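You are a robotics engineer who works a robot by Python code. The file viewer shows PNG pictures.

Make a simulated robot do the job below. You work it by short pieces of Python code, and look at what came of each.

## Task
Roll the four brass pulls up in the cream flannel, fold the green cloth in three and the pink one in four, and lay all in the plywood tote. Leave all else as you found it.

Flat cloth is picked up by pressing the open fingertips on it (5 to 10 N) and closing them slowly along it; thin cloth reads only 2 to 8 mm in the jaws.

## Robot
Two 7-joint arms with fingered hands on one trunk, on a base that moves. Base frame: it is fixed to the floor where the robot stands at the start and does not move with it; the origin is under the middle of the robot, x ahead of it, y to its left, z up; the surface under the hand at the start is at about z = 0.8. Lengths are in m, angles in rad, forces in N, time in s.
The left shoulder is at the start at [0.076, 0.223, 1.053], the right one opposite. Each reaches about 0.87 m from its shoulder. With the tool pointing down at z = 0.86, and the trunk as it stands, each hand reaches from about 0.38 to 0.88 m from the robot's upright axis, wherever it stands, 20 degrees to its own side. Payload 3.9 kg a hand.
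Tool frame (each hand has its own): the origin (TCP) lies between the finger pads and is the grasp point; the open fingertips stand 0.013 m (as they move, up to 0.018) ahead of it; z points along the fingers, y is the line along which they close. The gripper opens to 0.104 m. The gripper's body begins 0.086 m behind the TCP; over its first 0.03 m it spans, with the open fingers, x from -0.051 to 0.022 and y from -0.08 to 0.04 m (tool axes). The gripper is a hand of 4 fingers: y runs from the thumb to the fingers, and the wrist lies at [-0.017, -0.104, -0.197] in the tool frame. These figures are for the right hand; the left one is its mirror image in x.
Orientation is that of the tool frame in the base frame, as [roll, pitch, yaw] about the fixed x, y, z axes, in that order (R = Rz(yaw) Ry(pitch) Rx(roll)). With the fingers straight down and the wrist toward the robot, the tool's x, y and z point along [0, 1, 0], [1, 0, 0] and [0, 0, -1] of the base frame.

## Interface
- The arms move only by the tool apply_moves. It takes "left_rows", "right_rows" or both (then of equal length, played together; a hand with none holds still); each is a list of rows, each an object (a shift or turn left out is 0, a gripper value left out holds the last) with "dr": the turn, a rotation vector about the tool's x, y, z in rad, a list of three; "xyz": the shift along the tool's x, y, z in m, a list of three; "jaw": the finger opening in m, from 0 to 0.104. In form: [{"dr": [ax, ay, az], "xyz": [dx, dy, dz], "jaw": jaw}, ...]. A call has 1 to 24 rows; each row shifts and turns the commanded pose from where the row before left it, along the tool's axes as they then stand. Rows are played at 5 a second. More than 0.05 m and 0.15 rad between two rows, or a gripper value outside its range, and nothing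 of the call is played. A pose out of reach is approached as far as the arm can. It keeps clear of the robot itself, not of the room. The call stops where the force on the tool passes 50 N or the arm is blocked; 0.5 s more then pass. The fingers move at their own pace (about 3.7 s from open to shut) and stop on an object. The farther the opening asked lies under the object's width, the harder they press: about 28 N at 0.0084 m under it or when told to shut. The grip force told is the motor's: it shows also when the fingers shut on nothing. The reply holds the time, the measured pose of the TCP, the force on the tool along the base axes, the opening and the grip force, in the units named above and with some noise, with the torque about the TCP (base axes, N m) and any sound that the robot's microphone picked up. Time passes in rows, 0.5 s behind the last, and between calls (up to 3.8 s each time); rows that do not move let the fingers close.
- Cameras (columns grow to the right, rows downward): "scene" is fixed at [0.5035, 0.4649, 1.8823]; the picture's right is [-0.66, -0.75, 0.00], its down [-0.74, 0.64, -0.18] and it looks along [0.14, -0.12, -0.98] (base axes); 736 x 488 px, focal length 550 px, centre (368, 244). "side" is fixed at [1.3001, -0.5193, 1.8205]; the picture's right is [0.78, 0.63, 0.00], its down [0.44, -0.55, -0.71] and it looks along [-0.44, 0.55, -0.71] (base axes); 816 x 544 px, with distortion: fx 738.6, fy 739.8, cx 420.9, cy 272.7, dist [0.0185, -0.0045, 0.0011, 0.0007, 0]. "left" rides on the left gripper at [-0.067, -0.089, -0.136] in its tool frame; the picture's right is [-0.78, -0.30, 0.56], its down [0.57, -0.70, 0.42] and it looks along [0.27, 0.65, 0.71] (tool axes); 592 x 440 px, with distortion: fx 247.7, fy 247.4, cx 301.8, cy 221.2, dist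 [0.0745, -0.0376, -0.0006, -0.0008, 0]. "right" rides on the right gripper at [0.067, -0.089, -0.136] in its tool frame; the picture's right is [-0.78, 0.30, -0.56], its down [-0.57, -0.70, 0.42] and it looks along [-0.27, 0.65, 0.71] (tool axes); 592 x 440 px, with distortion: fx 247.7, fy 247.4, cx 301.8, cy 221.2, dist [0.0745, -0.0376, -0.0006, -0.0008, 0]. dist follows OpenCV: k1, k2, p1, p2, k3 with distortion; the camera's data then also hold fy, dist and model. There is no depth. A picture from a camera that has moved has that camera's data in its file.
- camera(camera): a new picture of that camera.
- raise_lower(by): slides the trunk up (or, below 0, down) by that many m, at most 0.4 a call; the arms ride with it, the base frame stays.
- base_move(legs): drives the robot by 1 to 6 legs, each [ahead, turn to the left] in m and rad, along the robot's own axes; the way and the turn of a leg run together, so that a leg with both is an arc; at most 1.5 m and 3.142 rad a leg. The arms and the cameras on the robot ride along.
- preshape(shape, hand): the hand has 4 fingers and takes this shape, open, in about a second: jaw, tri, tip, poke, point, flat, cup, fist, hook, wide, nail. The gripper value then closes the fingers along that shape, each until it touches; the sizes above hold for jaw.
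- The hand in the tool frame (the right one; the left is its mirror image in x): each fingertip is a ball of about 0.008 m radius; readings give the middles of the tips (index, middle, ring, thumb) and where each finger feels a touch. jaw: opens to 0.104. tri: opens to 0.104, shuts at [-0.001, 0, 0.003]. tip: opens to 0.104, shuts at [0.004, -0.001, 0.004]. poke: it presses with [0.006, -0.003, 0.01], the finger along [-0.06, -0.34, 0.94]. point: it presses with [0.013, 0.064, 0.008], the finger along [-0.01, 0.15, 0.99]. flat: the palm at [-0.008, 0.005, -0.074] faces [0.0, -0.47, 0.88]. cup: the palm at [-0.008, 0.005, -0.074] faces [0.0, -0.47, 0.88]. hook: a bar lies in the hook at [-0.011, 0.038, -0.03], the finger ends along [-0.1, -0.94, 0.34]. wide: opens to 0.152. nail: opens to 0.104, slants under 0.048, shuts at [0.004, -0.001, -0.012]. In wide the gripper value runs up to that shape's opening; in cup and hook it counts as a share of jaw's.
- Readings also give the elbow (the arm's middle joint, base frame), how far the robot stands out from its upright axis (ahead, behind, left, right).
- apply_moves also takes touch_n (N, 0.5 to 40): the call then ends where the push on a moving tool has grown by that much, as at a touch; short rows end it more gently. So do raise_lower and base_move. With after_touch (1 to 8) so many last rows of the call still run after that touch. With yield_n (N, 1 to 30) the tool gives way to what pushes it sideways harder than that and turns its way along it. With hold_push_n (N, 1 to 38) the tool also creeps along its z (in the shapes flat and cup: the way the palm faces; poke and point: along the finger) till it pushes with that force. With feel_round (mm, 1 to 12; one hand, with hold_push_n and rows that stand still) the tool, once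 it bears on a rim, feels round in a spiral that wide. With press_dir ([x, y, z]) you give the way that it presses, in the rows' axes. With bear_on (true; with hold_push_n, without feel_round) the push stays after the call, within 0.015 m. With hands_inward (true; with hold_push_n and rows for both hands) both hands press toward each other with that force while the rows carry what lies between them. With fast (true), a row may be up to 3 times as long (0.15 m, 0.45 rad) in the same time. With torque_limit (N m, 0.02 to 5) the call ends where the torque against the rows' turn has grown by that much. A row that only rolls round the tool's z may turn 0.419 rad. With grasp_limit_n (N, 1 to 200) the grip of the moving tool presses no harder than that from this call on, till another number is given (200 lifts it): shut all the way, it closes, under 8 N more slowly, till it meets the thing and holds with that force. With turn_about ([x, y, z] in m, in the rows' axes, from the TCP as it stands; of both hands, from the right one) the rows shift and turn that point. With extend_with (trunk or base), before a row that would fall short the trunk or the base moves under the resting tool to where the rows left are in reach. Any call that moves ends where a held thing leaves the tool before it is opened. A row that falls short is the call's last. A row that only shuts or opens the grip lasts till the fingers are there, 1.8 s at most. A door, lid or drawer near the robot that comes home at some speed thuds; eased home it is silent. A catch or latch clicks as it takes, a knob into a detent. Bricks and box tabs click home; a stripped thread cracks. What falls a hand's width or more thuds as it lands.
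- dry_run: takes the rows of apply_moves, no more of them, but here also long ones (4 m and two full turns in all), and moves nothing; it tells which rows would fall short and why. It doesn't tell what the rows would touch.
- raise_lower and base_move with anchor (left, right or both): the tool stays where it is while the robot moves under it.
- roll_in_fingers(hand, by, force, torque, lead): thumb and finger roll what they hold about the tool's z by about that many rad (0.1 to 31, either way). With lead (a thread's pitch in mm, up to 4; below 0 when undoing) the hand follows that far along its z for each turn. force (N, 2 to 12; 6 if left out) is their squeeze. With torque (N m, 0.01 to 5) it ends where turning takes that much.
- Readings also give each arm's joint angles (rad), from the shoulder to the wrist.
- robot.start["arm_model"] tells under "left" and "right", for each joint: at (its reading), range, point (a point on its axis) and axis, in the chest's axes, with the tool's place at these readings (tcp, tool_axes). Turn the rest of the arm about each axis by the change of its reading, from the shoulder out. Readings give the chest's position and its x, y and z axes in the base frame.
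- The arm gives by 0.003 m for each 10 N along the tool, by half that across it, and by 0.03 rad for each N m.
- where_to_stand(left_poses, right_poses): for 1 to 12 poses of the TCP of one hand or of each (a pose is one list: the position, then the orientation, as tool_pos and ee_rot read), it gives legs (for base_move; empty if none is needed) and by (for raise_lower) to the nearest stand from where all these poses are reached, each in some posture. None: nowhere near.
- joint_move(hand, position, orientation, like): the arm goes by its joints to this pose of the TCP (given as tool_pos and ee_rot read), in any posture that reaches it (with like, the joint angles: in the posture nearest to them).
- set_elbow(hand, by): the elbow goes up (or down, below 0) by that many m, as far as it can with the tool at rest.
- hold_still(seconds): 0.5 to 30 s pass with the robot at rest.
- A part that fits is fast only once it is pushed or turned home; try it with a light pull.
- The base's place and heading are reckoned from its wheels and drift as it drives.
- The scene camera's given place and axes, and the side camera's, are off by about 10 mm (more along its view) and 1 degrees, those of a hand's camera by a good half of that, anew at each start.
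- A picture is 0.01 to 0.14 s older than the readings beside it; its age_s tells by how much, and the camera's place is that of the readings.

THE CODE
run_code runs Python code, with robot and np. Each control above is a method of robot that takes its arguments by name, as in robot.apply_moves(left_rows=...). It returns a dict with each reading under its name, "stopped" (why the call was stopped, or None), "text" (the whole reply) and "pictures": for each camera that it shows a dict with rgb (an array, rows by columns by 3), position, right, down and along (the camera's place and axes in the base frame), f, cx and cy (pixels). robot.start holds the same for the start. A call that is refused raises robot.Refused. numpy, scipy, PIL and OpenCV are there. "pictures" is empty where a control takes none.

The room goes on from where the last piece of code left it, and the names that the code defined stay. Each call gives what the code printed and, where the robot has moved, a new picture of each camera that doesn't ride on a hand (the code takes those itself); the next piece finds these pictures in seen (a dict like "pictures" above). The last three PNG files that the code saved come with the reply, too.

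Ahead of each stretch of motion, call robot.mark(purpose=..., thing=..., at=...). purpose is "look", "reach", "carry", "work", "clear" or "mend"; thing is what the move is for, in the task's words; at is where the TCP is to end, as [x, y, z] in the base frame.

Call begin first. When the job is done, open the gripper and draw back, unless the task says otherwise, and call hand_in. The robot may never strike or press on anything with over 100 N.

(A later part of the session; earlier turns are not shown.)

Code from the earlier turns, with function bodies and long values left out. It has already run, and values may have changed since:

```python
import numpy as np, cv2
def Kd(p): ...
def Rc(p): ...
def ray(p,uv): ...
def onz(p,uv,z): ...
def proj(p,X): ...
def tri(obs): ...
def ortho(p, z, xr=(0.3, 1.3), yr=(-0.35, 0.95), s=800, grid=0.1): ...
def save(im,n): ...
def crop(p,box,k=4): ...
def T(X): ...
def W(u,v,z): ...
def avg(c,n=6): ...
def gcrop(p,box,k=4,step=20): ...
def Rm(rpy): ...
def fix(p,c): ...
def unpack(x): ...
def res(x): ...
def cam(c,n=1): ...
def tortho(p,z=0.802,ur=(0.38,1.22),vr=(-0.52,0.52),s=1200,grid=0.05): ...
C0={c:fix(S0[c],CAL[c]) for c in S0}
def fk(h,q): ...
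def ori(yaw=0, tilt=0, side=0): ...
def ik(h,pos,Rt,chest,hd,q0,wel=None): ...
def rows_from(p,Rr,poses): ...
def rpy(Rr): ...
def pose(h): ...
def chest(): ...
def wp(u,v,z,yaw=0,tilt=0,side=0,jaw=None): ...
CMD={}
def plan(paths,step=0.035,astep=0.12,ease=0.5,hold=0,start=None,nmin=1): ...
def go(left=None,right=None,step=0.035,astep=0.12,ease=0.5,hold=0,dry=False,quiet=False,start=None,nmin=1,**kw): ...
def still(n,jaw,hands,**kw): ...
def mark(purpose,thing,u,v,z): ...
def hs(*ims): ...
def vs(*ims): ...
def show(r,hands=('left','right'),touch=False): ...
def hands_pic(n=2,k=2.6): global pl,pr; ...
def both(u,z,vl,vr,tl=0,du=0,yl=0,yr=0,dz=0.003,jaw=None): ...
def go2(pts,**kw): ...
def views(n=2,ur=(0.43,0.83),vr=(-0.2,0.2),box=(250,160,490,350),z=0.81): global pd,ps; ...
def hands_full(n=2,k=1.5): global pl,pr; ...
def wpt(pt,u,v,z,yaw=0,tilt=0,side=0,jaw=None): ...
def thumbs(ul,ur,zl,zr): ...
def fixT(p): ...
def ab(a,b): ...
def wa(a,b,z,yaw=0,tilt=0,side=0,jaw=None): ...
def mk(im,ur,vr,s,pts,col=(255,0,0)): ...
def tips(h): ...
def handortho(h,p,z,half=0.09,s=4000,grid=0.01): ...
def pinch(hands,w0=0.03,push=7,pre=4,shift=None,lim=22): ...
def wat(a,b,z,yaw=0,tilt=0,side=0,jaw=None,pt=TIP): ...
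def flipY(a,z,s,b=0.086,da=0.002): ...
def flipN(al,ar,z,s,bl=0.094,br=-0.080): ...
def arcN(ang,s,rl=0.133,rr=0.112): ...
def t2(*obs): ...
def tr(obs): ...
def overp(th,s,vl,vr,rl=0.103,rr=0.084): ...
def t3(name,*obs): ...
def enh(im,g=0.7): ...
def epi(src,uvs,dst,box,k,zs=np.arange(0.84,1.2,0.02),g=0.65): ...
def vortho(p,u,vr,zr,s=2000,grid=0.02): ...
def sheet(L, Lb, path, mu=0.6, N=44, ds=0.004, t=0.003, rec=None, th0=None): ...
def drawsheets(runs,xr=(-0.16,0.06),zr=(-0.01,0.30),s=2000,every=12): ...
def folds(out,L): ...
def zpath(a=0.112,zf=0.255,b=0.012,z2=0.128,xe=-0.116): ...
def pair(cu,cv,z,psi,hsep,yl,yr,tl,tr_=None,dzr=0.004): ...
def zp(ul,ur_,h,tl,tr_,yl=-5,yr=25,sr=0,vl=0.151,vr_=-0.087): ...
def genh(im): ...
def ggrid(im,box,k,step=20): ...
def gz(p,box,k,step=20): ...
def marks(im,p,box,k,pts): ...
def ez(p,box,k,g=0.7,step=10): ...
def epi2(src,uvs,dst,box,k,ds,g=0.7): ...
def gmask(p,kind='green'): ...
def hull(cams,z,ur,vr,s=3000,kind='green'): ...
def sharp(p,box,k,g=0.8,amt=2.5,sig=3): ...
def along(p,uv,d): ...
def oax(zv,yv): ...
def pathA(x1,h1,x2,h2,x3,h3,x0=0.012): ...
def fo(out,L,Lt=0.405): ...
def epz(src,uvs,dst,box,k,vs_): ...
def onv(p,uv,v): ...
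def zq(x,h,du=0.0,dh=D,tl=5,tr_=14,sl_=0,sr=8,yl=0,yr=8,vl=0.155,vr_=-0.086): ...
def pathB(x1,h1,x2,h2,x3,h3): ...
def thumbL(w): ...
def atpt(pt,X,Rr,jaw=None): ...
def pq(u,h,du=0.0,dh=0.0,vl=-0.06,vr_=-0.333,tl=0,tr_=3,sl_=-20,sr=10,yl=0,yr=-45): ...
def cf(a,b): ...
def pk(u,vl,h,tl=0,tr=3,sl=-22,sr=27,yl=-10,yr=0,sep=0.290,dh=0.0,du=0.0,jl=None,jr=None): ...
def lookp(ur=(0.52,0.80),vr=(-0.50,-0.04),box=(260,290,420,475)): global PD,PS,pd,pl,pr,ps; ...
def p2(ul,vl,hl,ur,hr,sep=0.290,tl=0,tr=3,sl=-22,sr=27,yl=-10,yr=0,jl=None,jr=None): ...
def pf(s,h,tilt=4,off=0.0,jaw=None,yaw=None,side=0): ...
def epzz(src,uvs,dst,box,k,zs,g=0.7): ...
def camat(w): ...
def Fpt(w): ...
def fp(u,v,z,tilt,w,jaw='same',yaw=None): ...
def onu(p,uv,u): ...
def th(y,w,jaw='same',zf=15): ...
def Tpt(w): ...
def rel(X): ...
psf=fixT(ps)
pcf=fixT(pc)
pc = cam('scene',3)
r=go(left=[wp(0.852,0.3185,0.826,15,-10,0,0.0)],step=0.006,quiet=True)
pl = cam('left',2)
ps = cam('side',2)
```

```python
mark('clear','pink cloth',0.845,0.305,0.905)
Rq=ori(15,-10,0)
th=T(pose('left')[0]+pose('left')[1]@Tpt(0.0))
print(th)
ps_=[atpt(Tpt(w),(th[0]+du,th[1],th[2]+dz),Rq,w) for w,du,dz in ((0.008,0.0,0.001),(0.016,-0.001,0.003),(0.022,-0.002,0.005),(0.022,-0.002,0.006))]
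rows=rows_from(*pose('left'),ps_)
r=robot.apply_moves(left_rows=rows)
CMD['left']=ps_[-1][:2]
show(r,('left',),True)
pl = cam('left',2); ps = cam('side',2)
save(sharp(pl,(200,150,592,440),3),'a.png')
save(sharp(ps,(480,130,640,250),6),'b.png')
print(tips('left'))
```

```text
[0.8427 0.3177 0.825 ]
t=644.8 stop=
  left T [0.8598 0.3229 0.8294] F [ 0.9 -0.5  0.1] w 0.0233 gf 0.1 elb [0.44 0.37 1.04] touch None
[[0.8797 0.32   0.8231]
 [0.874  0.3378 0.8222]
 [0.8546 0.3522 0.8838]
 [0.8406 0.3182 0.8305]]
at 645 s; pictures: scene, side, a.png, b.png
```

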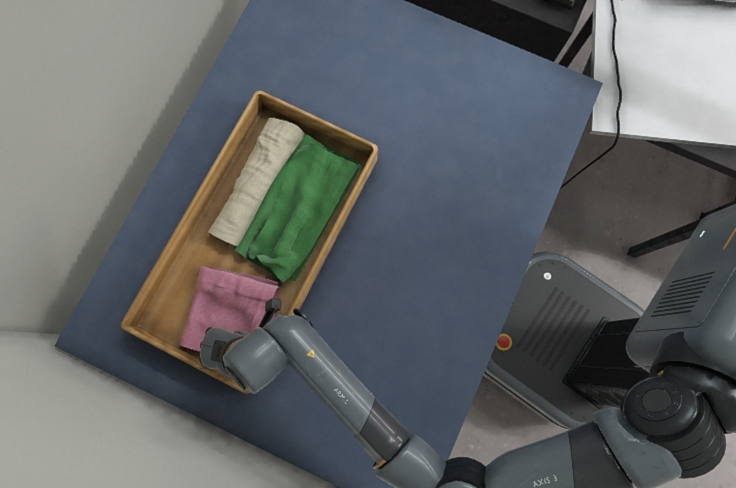

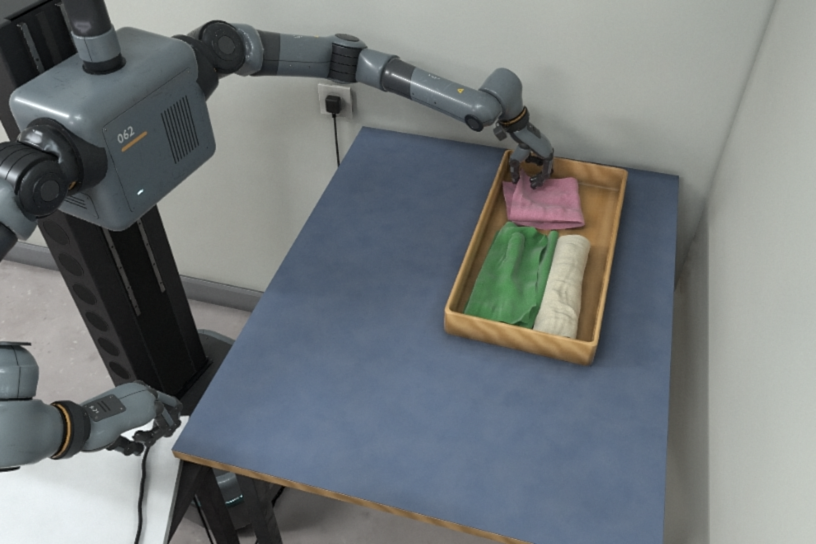

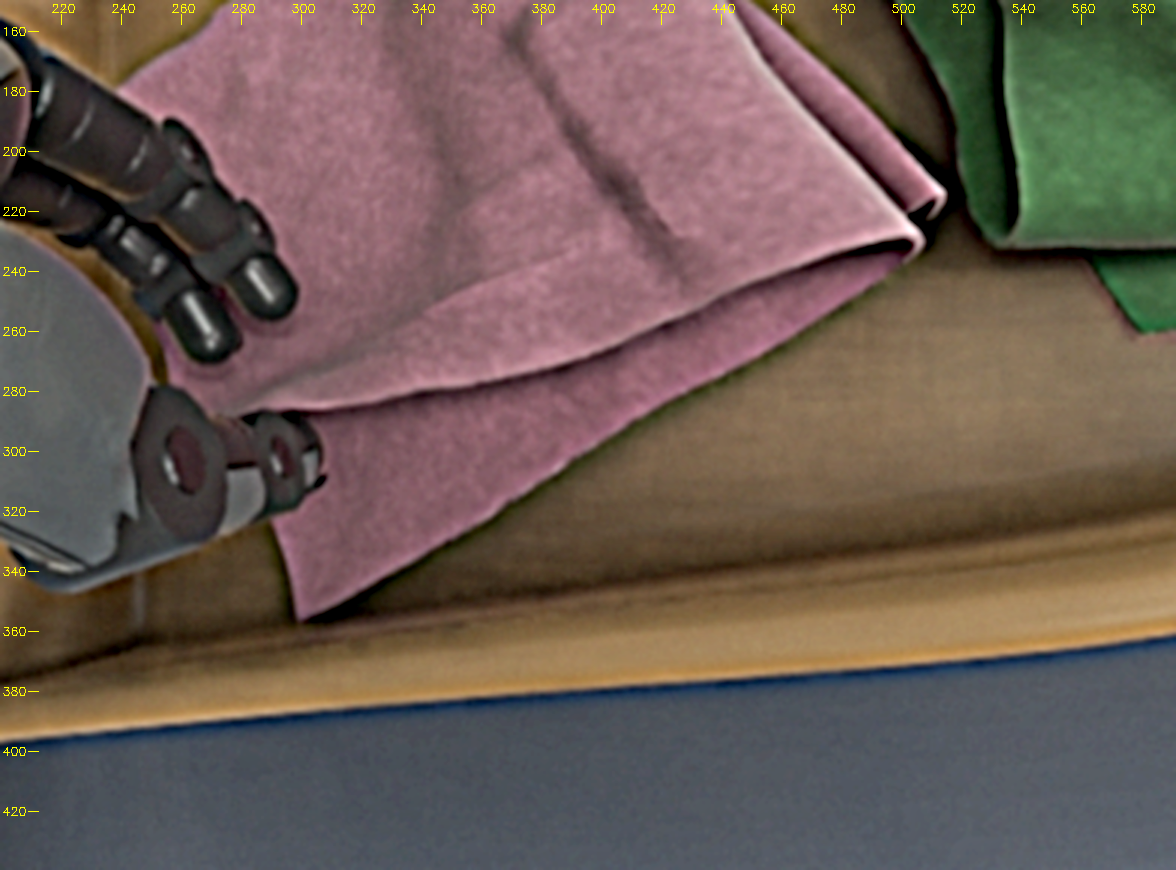

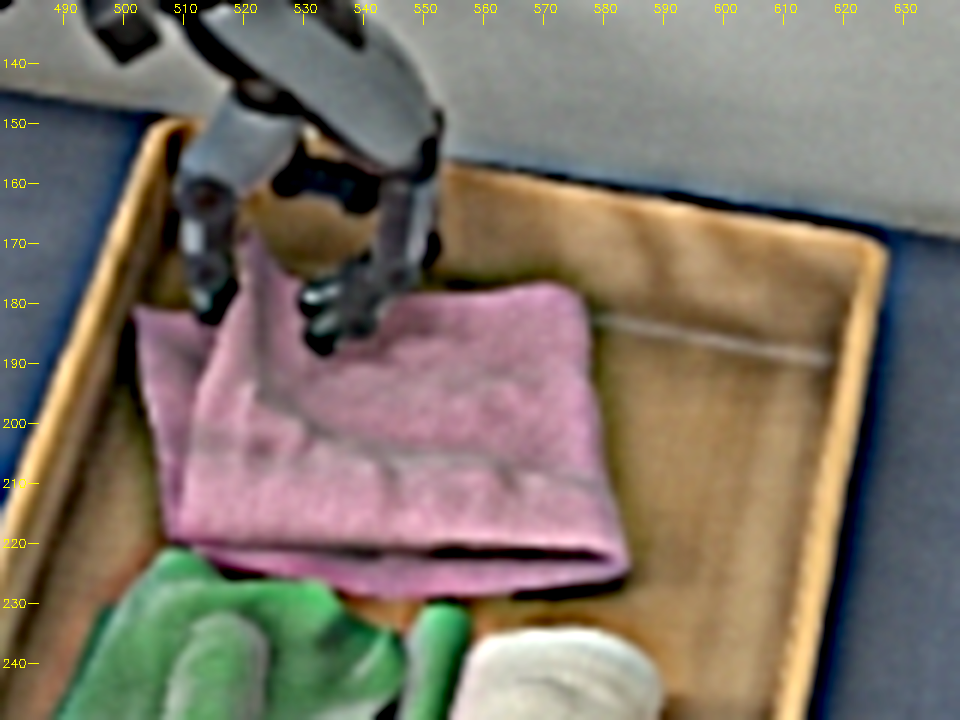

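```python
mark('clear','pink cloth',0.835,0.29,0.915)
r=go(left=[wp(0.856,0.322,0.852,15,-10,0,0.022),wp(0.846,0.314,0.882,13,-10,0,0.024),wp(0.835,0.29,0.915,8,-10,0,0.03)],step=0.014)
pl = cam('left',1); pl = cam('left',3); ps = cam('side',3); pc=cam('scene',3)
save(sharp(pl,(200,150,592,440),3),'a.png')
save(sharp(ps,(480,130,640,250),6),'b.png')
save(tortho(pl,0.807,(0.78,1.08),(0.14,0.42),3000,0.02),'c.png')
```

```text
t=647.1 stop=
  left T [0.8352 0.2896 0.915 ] F [ 1.  -0.3 -0.1] w 0.0307 gf 0.1 elb [0.43 0.39 1.07] touch None
at 647 s; pictures: scene, side, a.png, b.png, c.png
```

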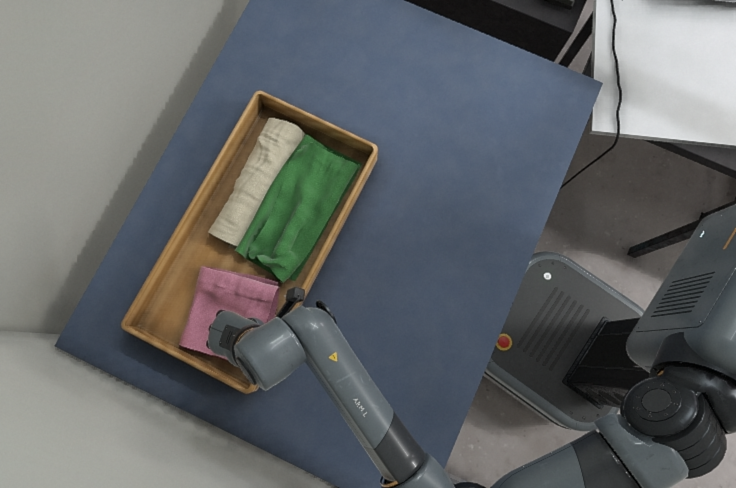

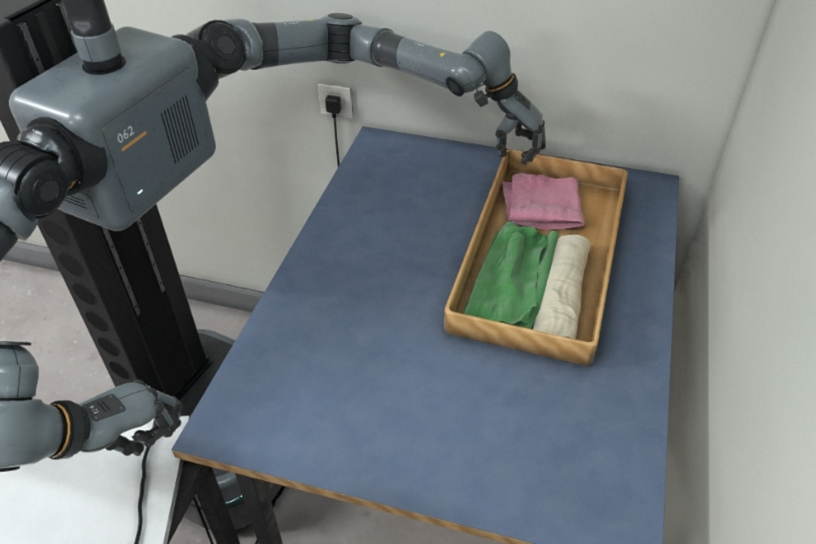

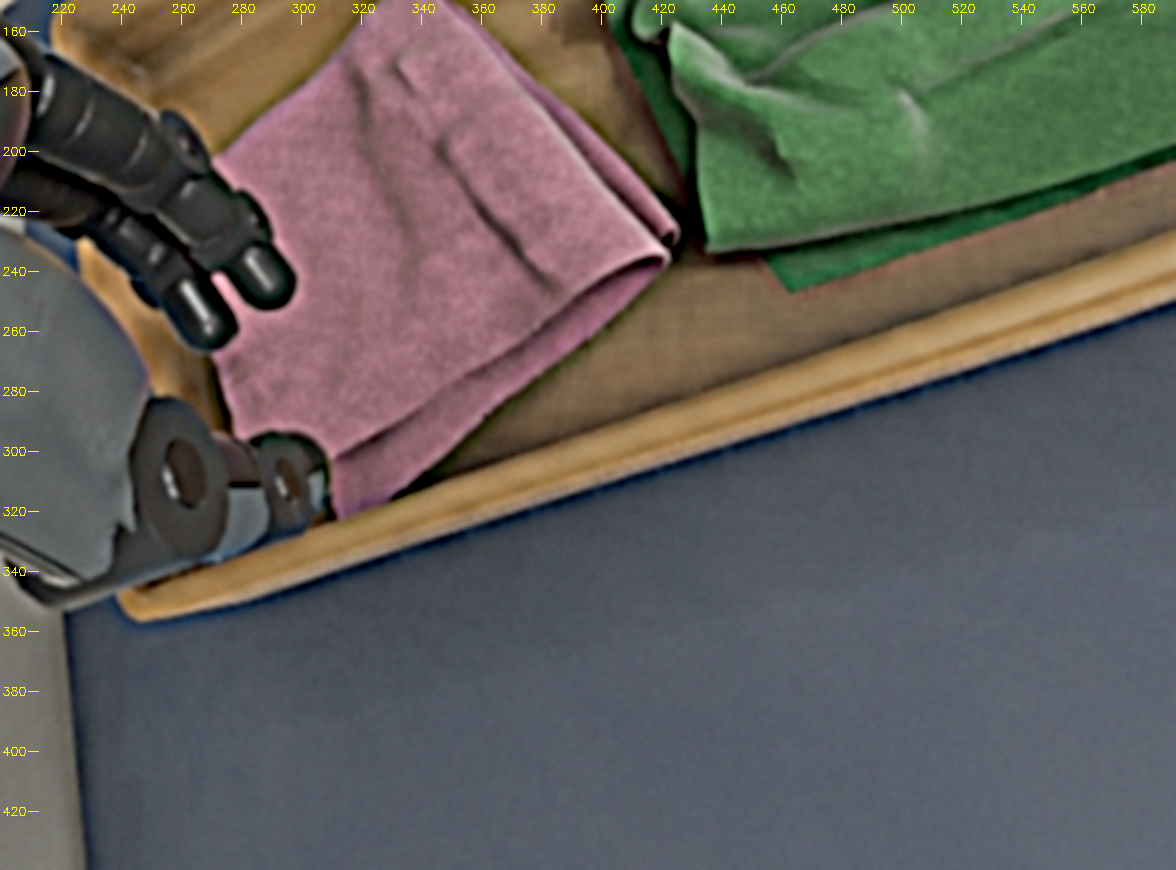

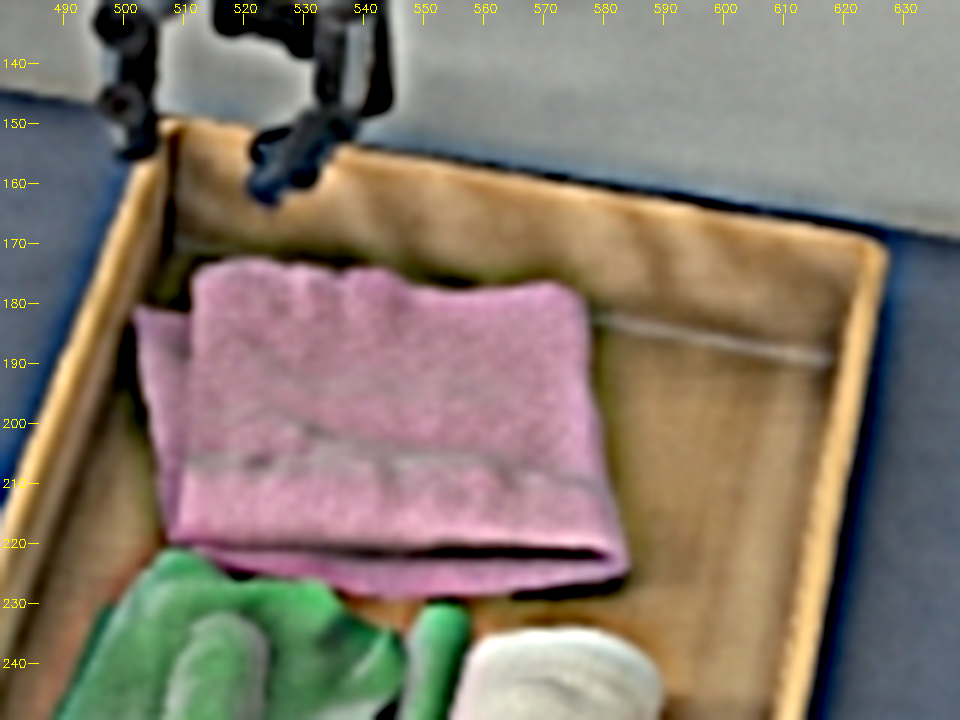

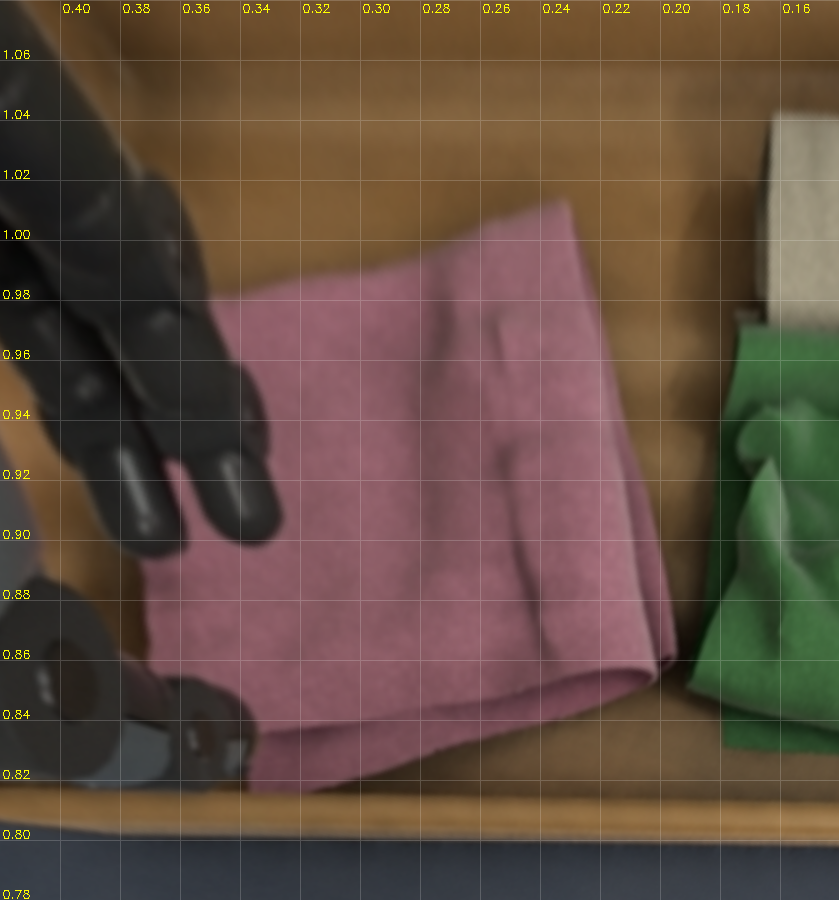

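```python
mark('clear','pink cloth',0.68,0.0,1.0)
pr,Rr_=pose('right')
cr=CMD['right'] if 'right' in CMD else (pr,Rr_)
print(T(pr),T(cr[0]))
r=go(left=[wp(0.80,0.20,0.975,-8,-8,0,0.05),wp(0.68,0.0,1.0,-40,0,0,0.08)],right=[(pr,Rr_,0.08)],step=0.03)
ps = cam('side',3); pc=cam('scene',3); pl=cam('left',2)
save(tortho(fixT(pc),0.815,(0.76,1.14),(-0.20,0.44),1800,0.05),'a.png')
save(sharp(ps,(420,130,660,380),4),'b.png')
save(sharp(pl,(0,0,592,440),2),'c.png')
```

```text
[ 0.5003 -0.5505  0.98  ] [ 0.5  -0.55  0.98]
Traceback (most recent call last):
  File "code295", line 6, in <module>
    r=go(left=[wp(0.80,0.20,0.975,-8,-8,0,0.05),wp(0.68,0.0,1.0,-40,0,0,0.08)],right=[(pr,Rr_,0.08)],step=0.03)
  File "code13", line 34, in go
    rows,PS=plan(paths,step,astep,ease,hold,start,nmin); N=len(next(iter(rows.values())))
            ~~~~^^^^^^^^^^^^^^^^^^^^^^^^^^^^^^^^^^^^^^^
  File "code13", line 11, in plan
    d=max(max(np.linalg.norm(full[h][i+1][0]-full[h][i][0])/steps[i],np.linalg.norm(Rot.from_matrix(full[h][i][1].T@full[h][i+1][1]).as_rotvec())/astep) for h in hs)
  File "code13", line 11, in <genexpr>
    d=max(max(np.linalg.norm(full[h][i+1][0]-full[h][i][0])/steps[i],np.linalg.norm(Rot.from_matrix(full[h][i][1].T@full[h][i+1][1]).as_rotvec())/astep) for h in hs)
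                             ~~~~~~~^^^^^
IndexError: list index out of range
at 647 s; pictures: none, as the robot has not moved
```

```python
mark('clear','pink cloth',0.68,0.0,1.0)
r=go(left=[wp(0.80,0.20,0.975,-8,-8,0,0.05),wp(0.68,0.0,1.0,-40,0,0,0.08)],right=[(pr,Rr_,0.05),(pr,Rr_,0.08)],step=0.03)
ps = cam('side',3); pc=cam('scene',3); pl=cam('left',2)
save(tortho(fixT(pc),0.815,(0.76,1.14),(-0.20,0.44),1800,0.05),'a.png')
save(sharp(ps,(420,130,660,380),4),'b.png')
save(sharp(pl,(0,0,592,440),2),'c.png')
```

```text
t=650.3 stop=
  left T [ 0.6805 -0.0006  1.0013] F [ 0.4 -0.1  0. ] w 0.0781 gf 0.1 elb [0.45 0.36 1.06] touch None
  right T [ 0.5002 -0.5508  0.9799] F [-1.2  0.7 -0.3] w 0.0799 gf 0.0 elb [ 0.14 -0.56  1.05] touch None
at 650 s; pictures: scene, side, a.png, b.png, c.png
```

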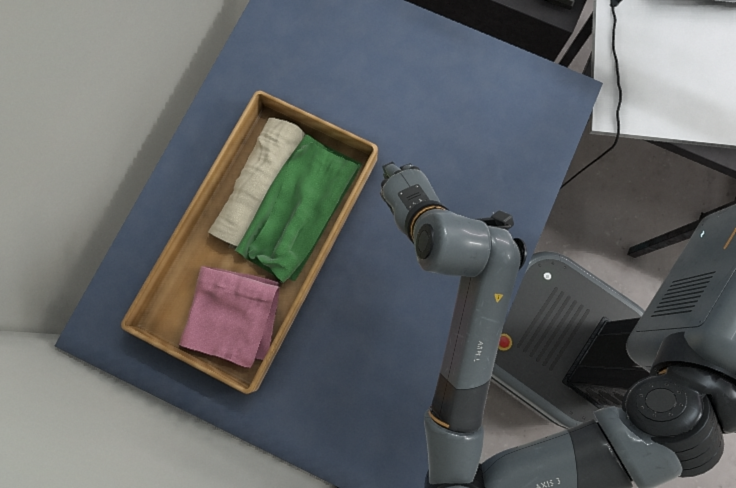

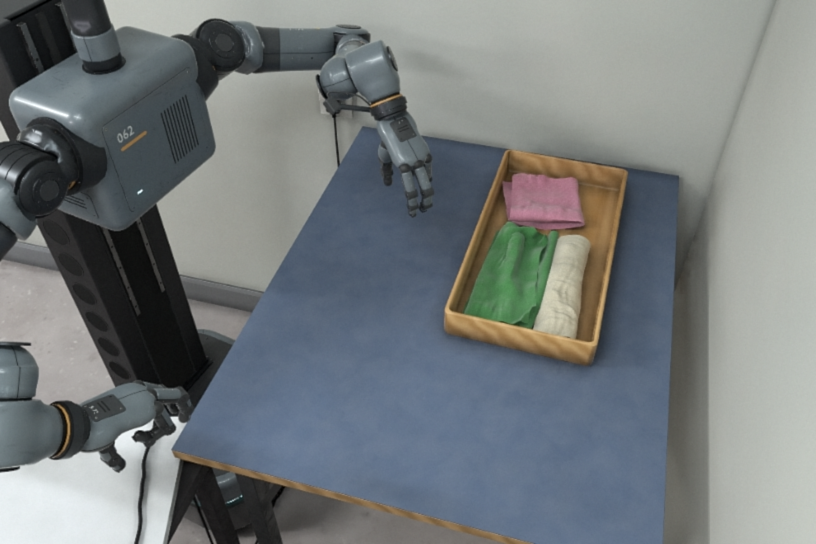

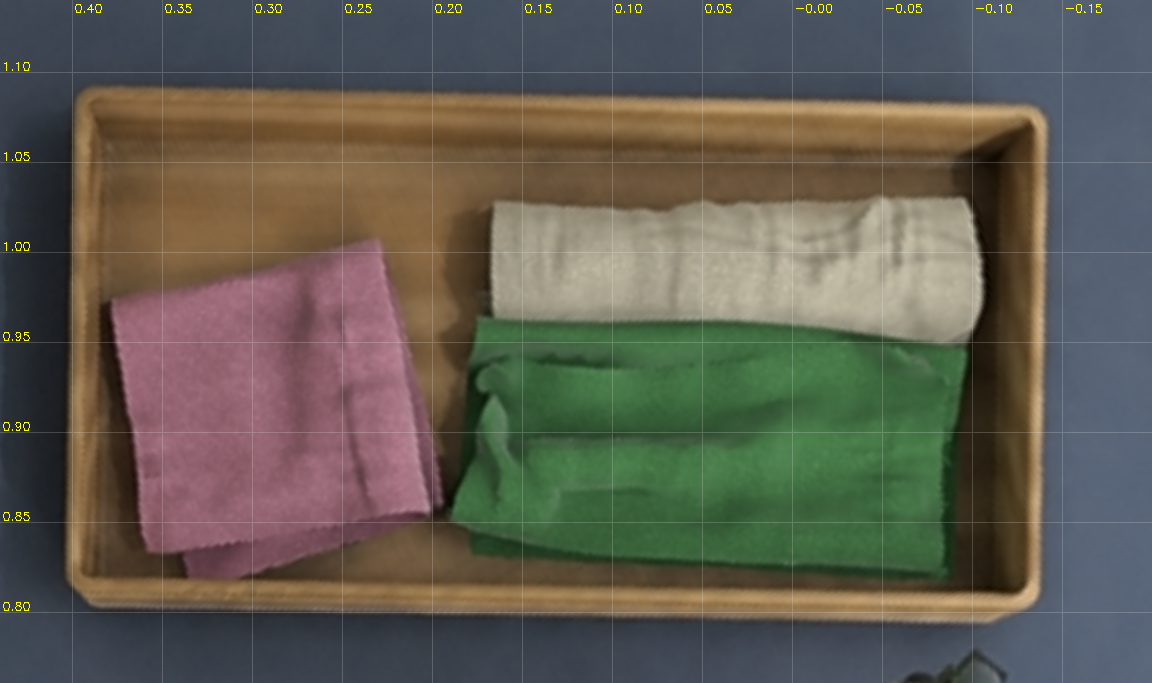

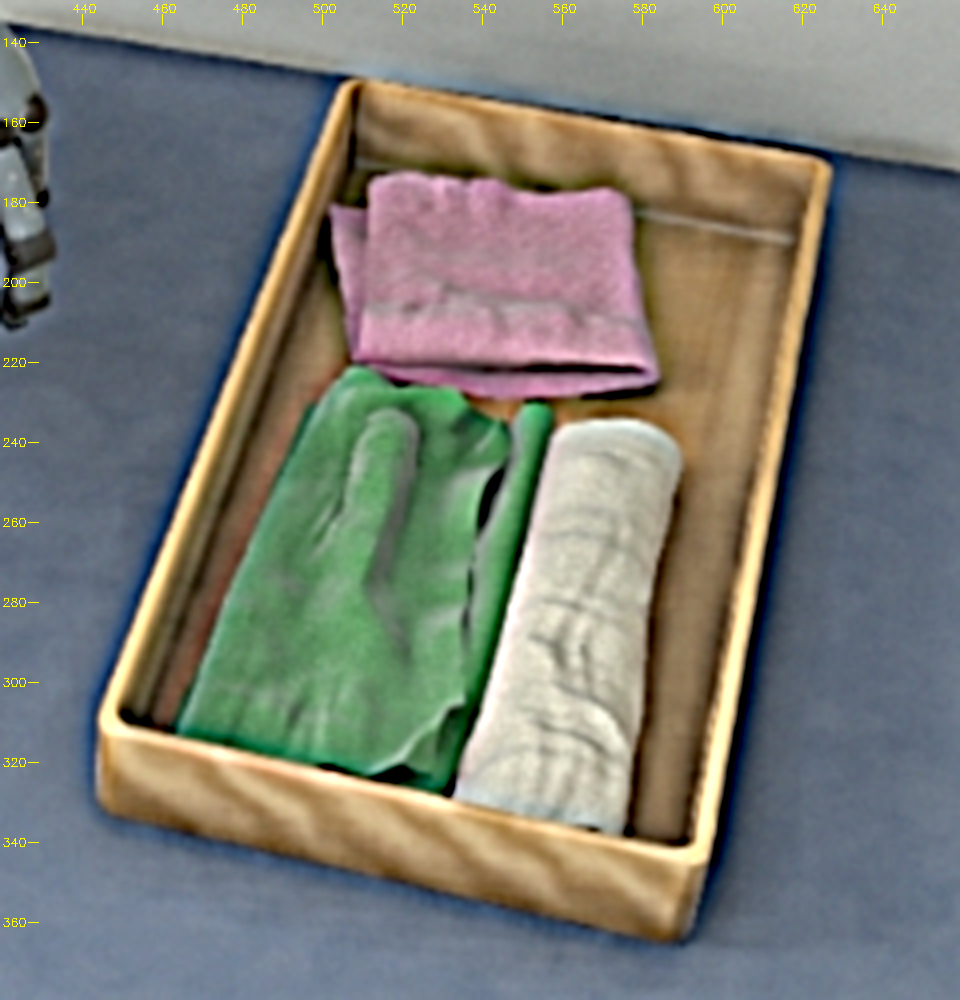

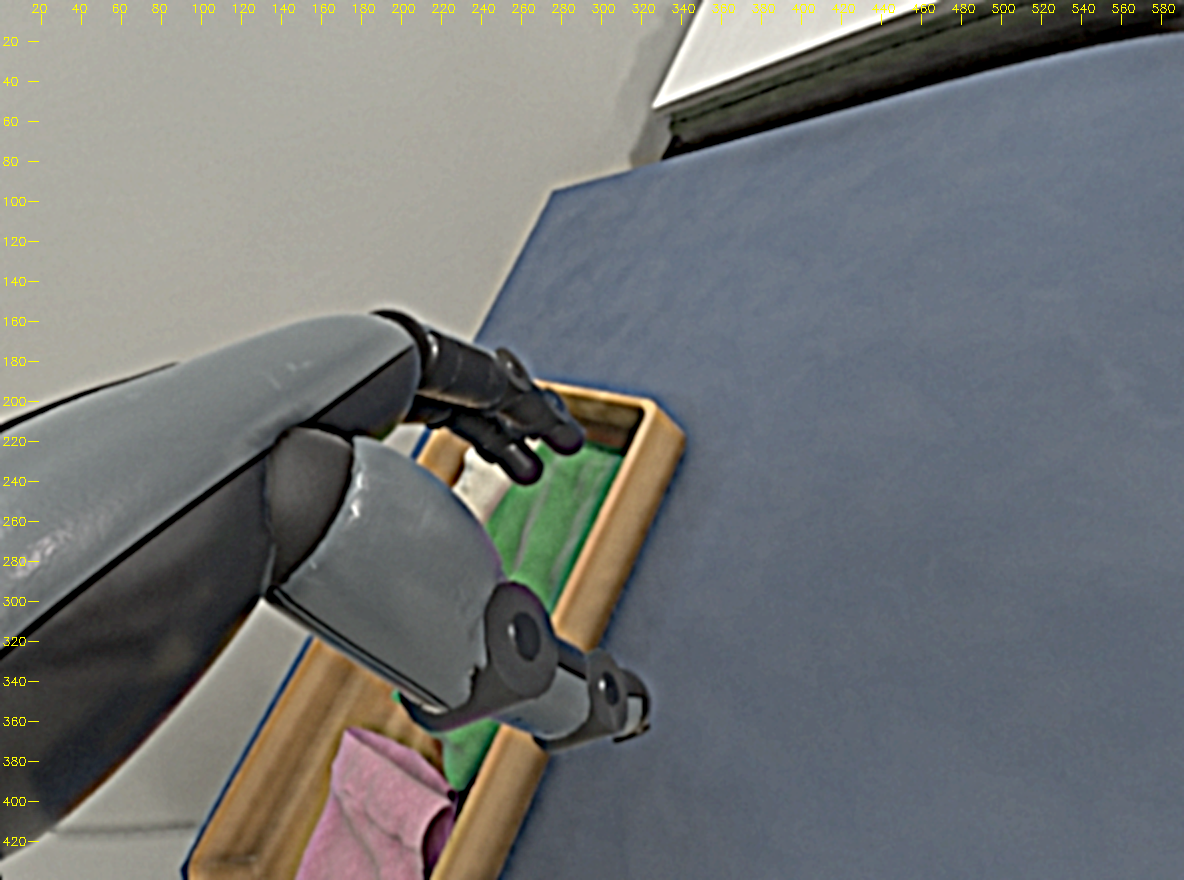

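```python
print(type(C0), list(C0.keys()) if isinstance(C0,dict) else None)
import cv2
a0=np.array(C0['scene']['rgb']).astype(np.uint8); a1=np.array(pc['rgb']).astype(np.uint8)
b0=np.array(C0['side']['rgb']).astype(np.uint8); b1=np.array(ps['rgb']).astype(np.uint8)
from PIL import Image
Image.fromarray(np.hstack([a0,a1])).save('a.png')
Image.fromarray(np.hstack([b0,b1])).save('b.png')
Image.fromarray(cv2.resize(((a0.astype(int)+a1)//2).astype(np.uint8)[60:420,90:410],None,fx=3,fy=3,interpolation=cv2.INTER_CUBIC)).save('c.png')
```

```text
<class 'dict'> ['scene', 'side', 'left', 'right']
at 650 s; pictures: a.png, b.png, c.png
```

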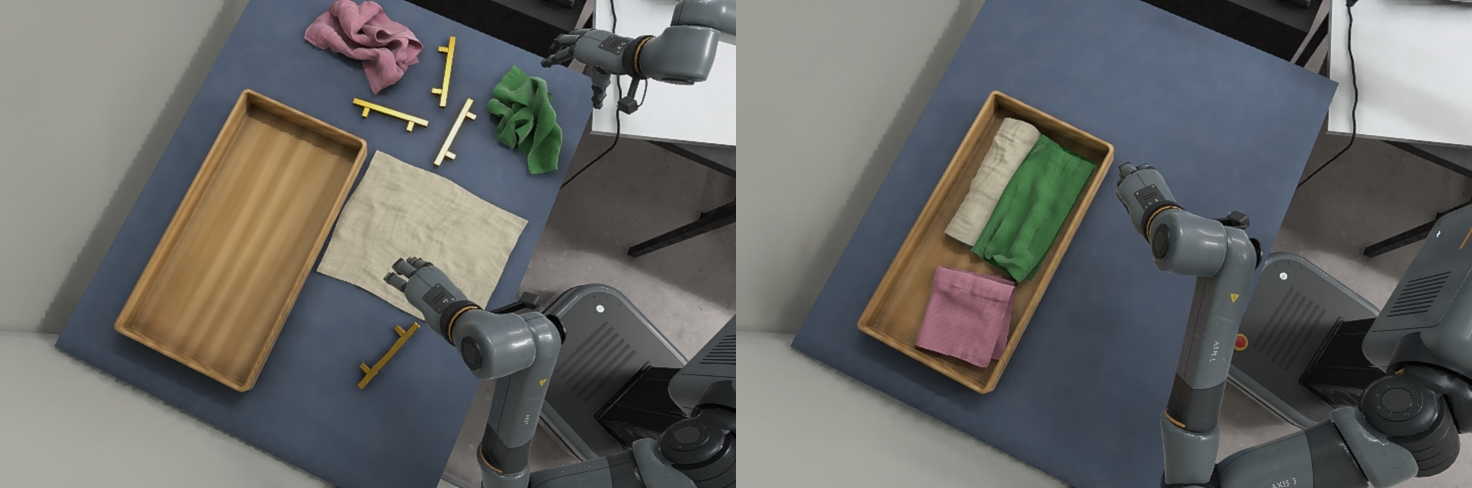

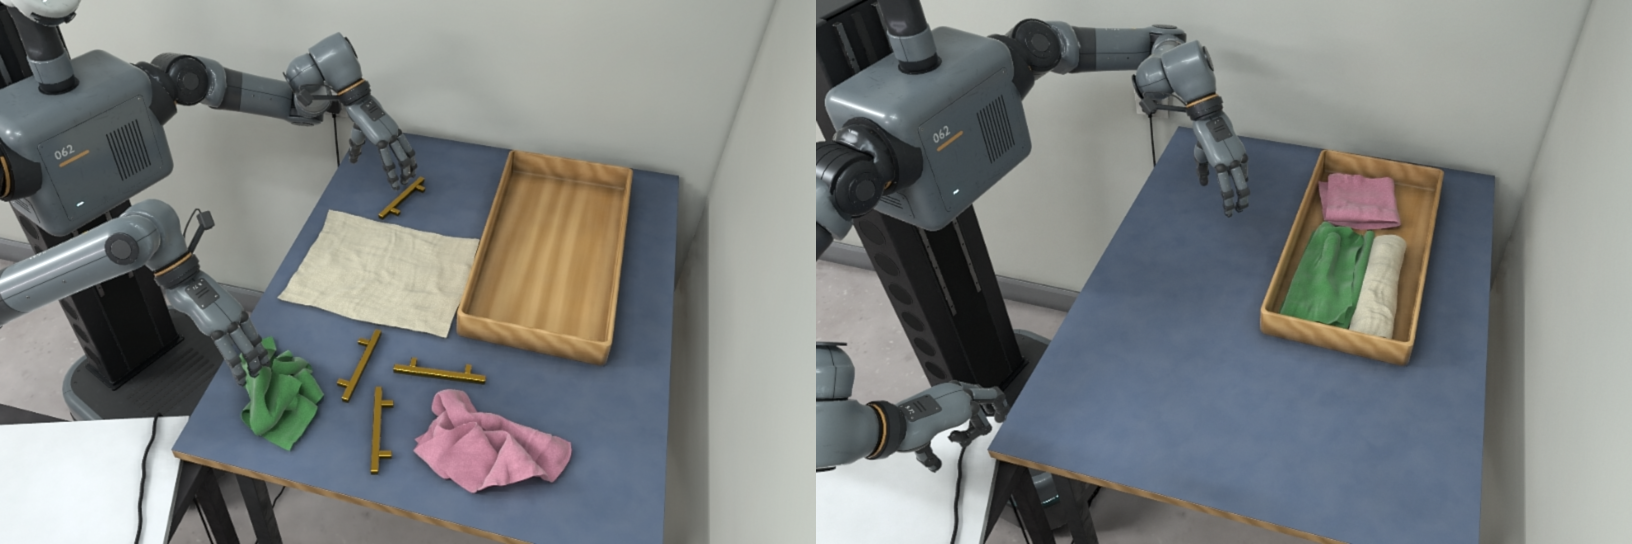

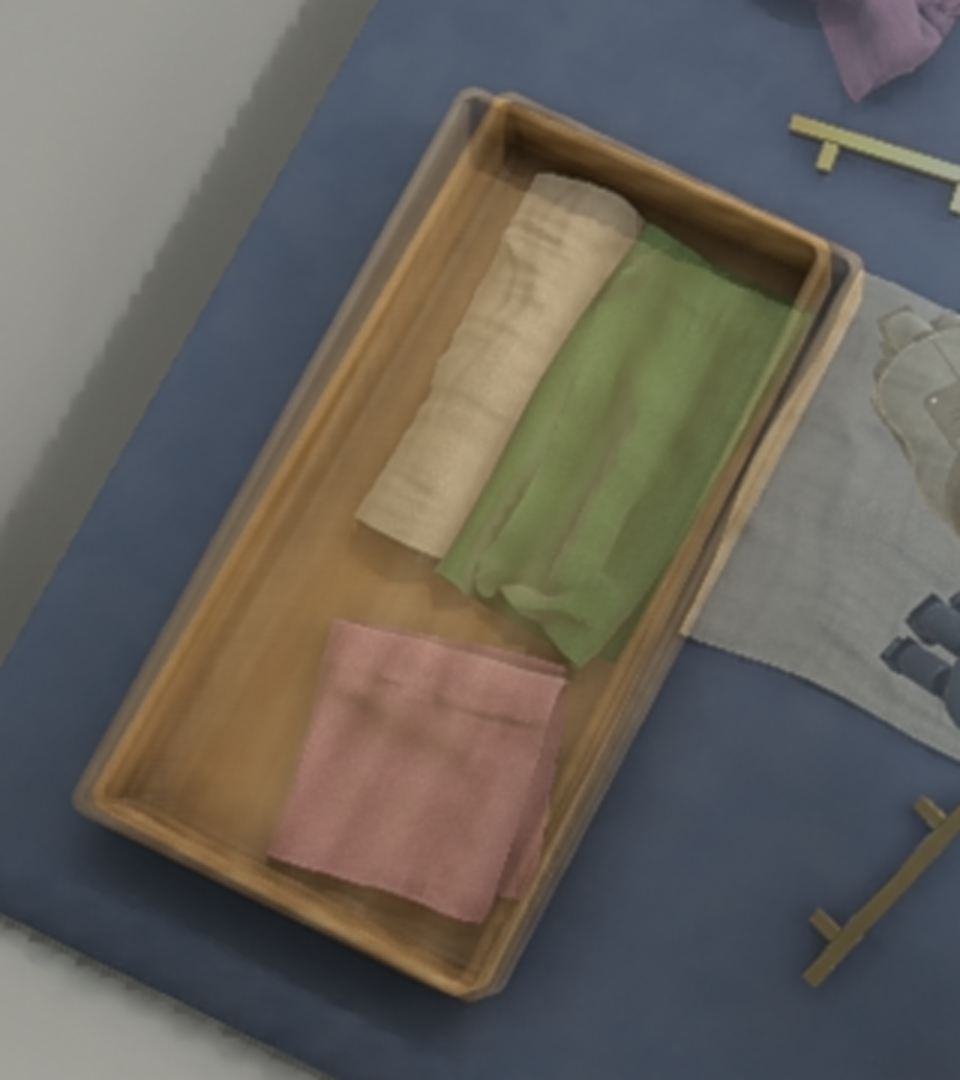

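Request:
hand_in()

```text
Handed in.
```

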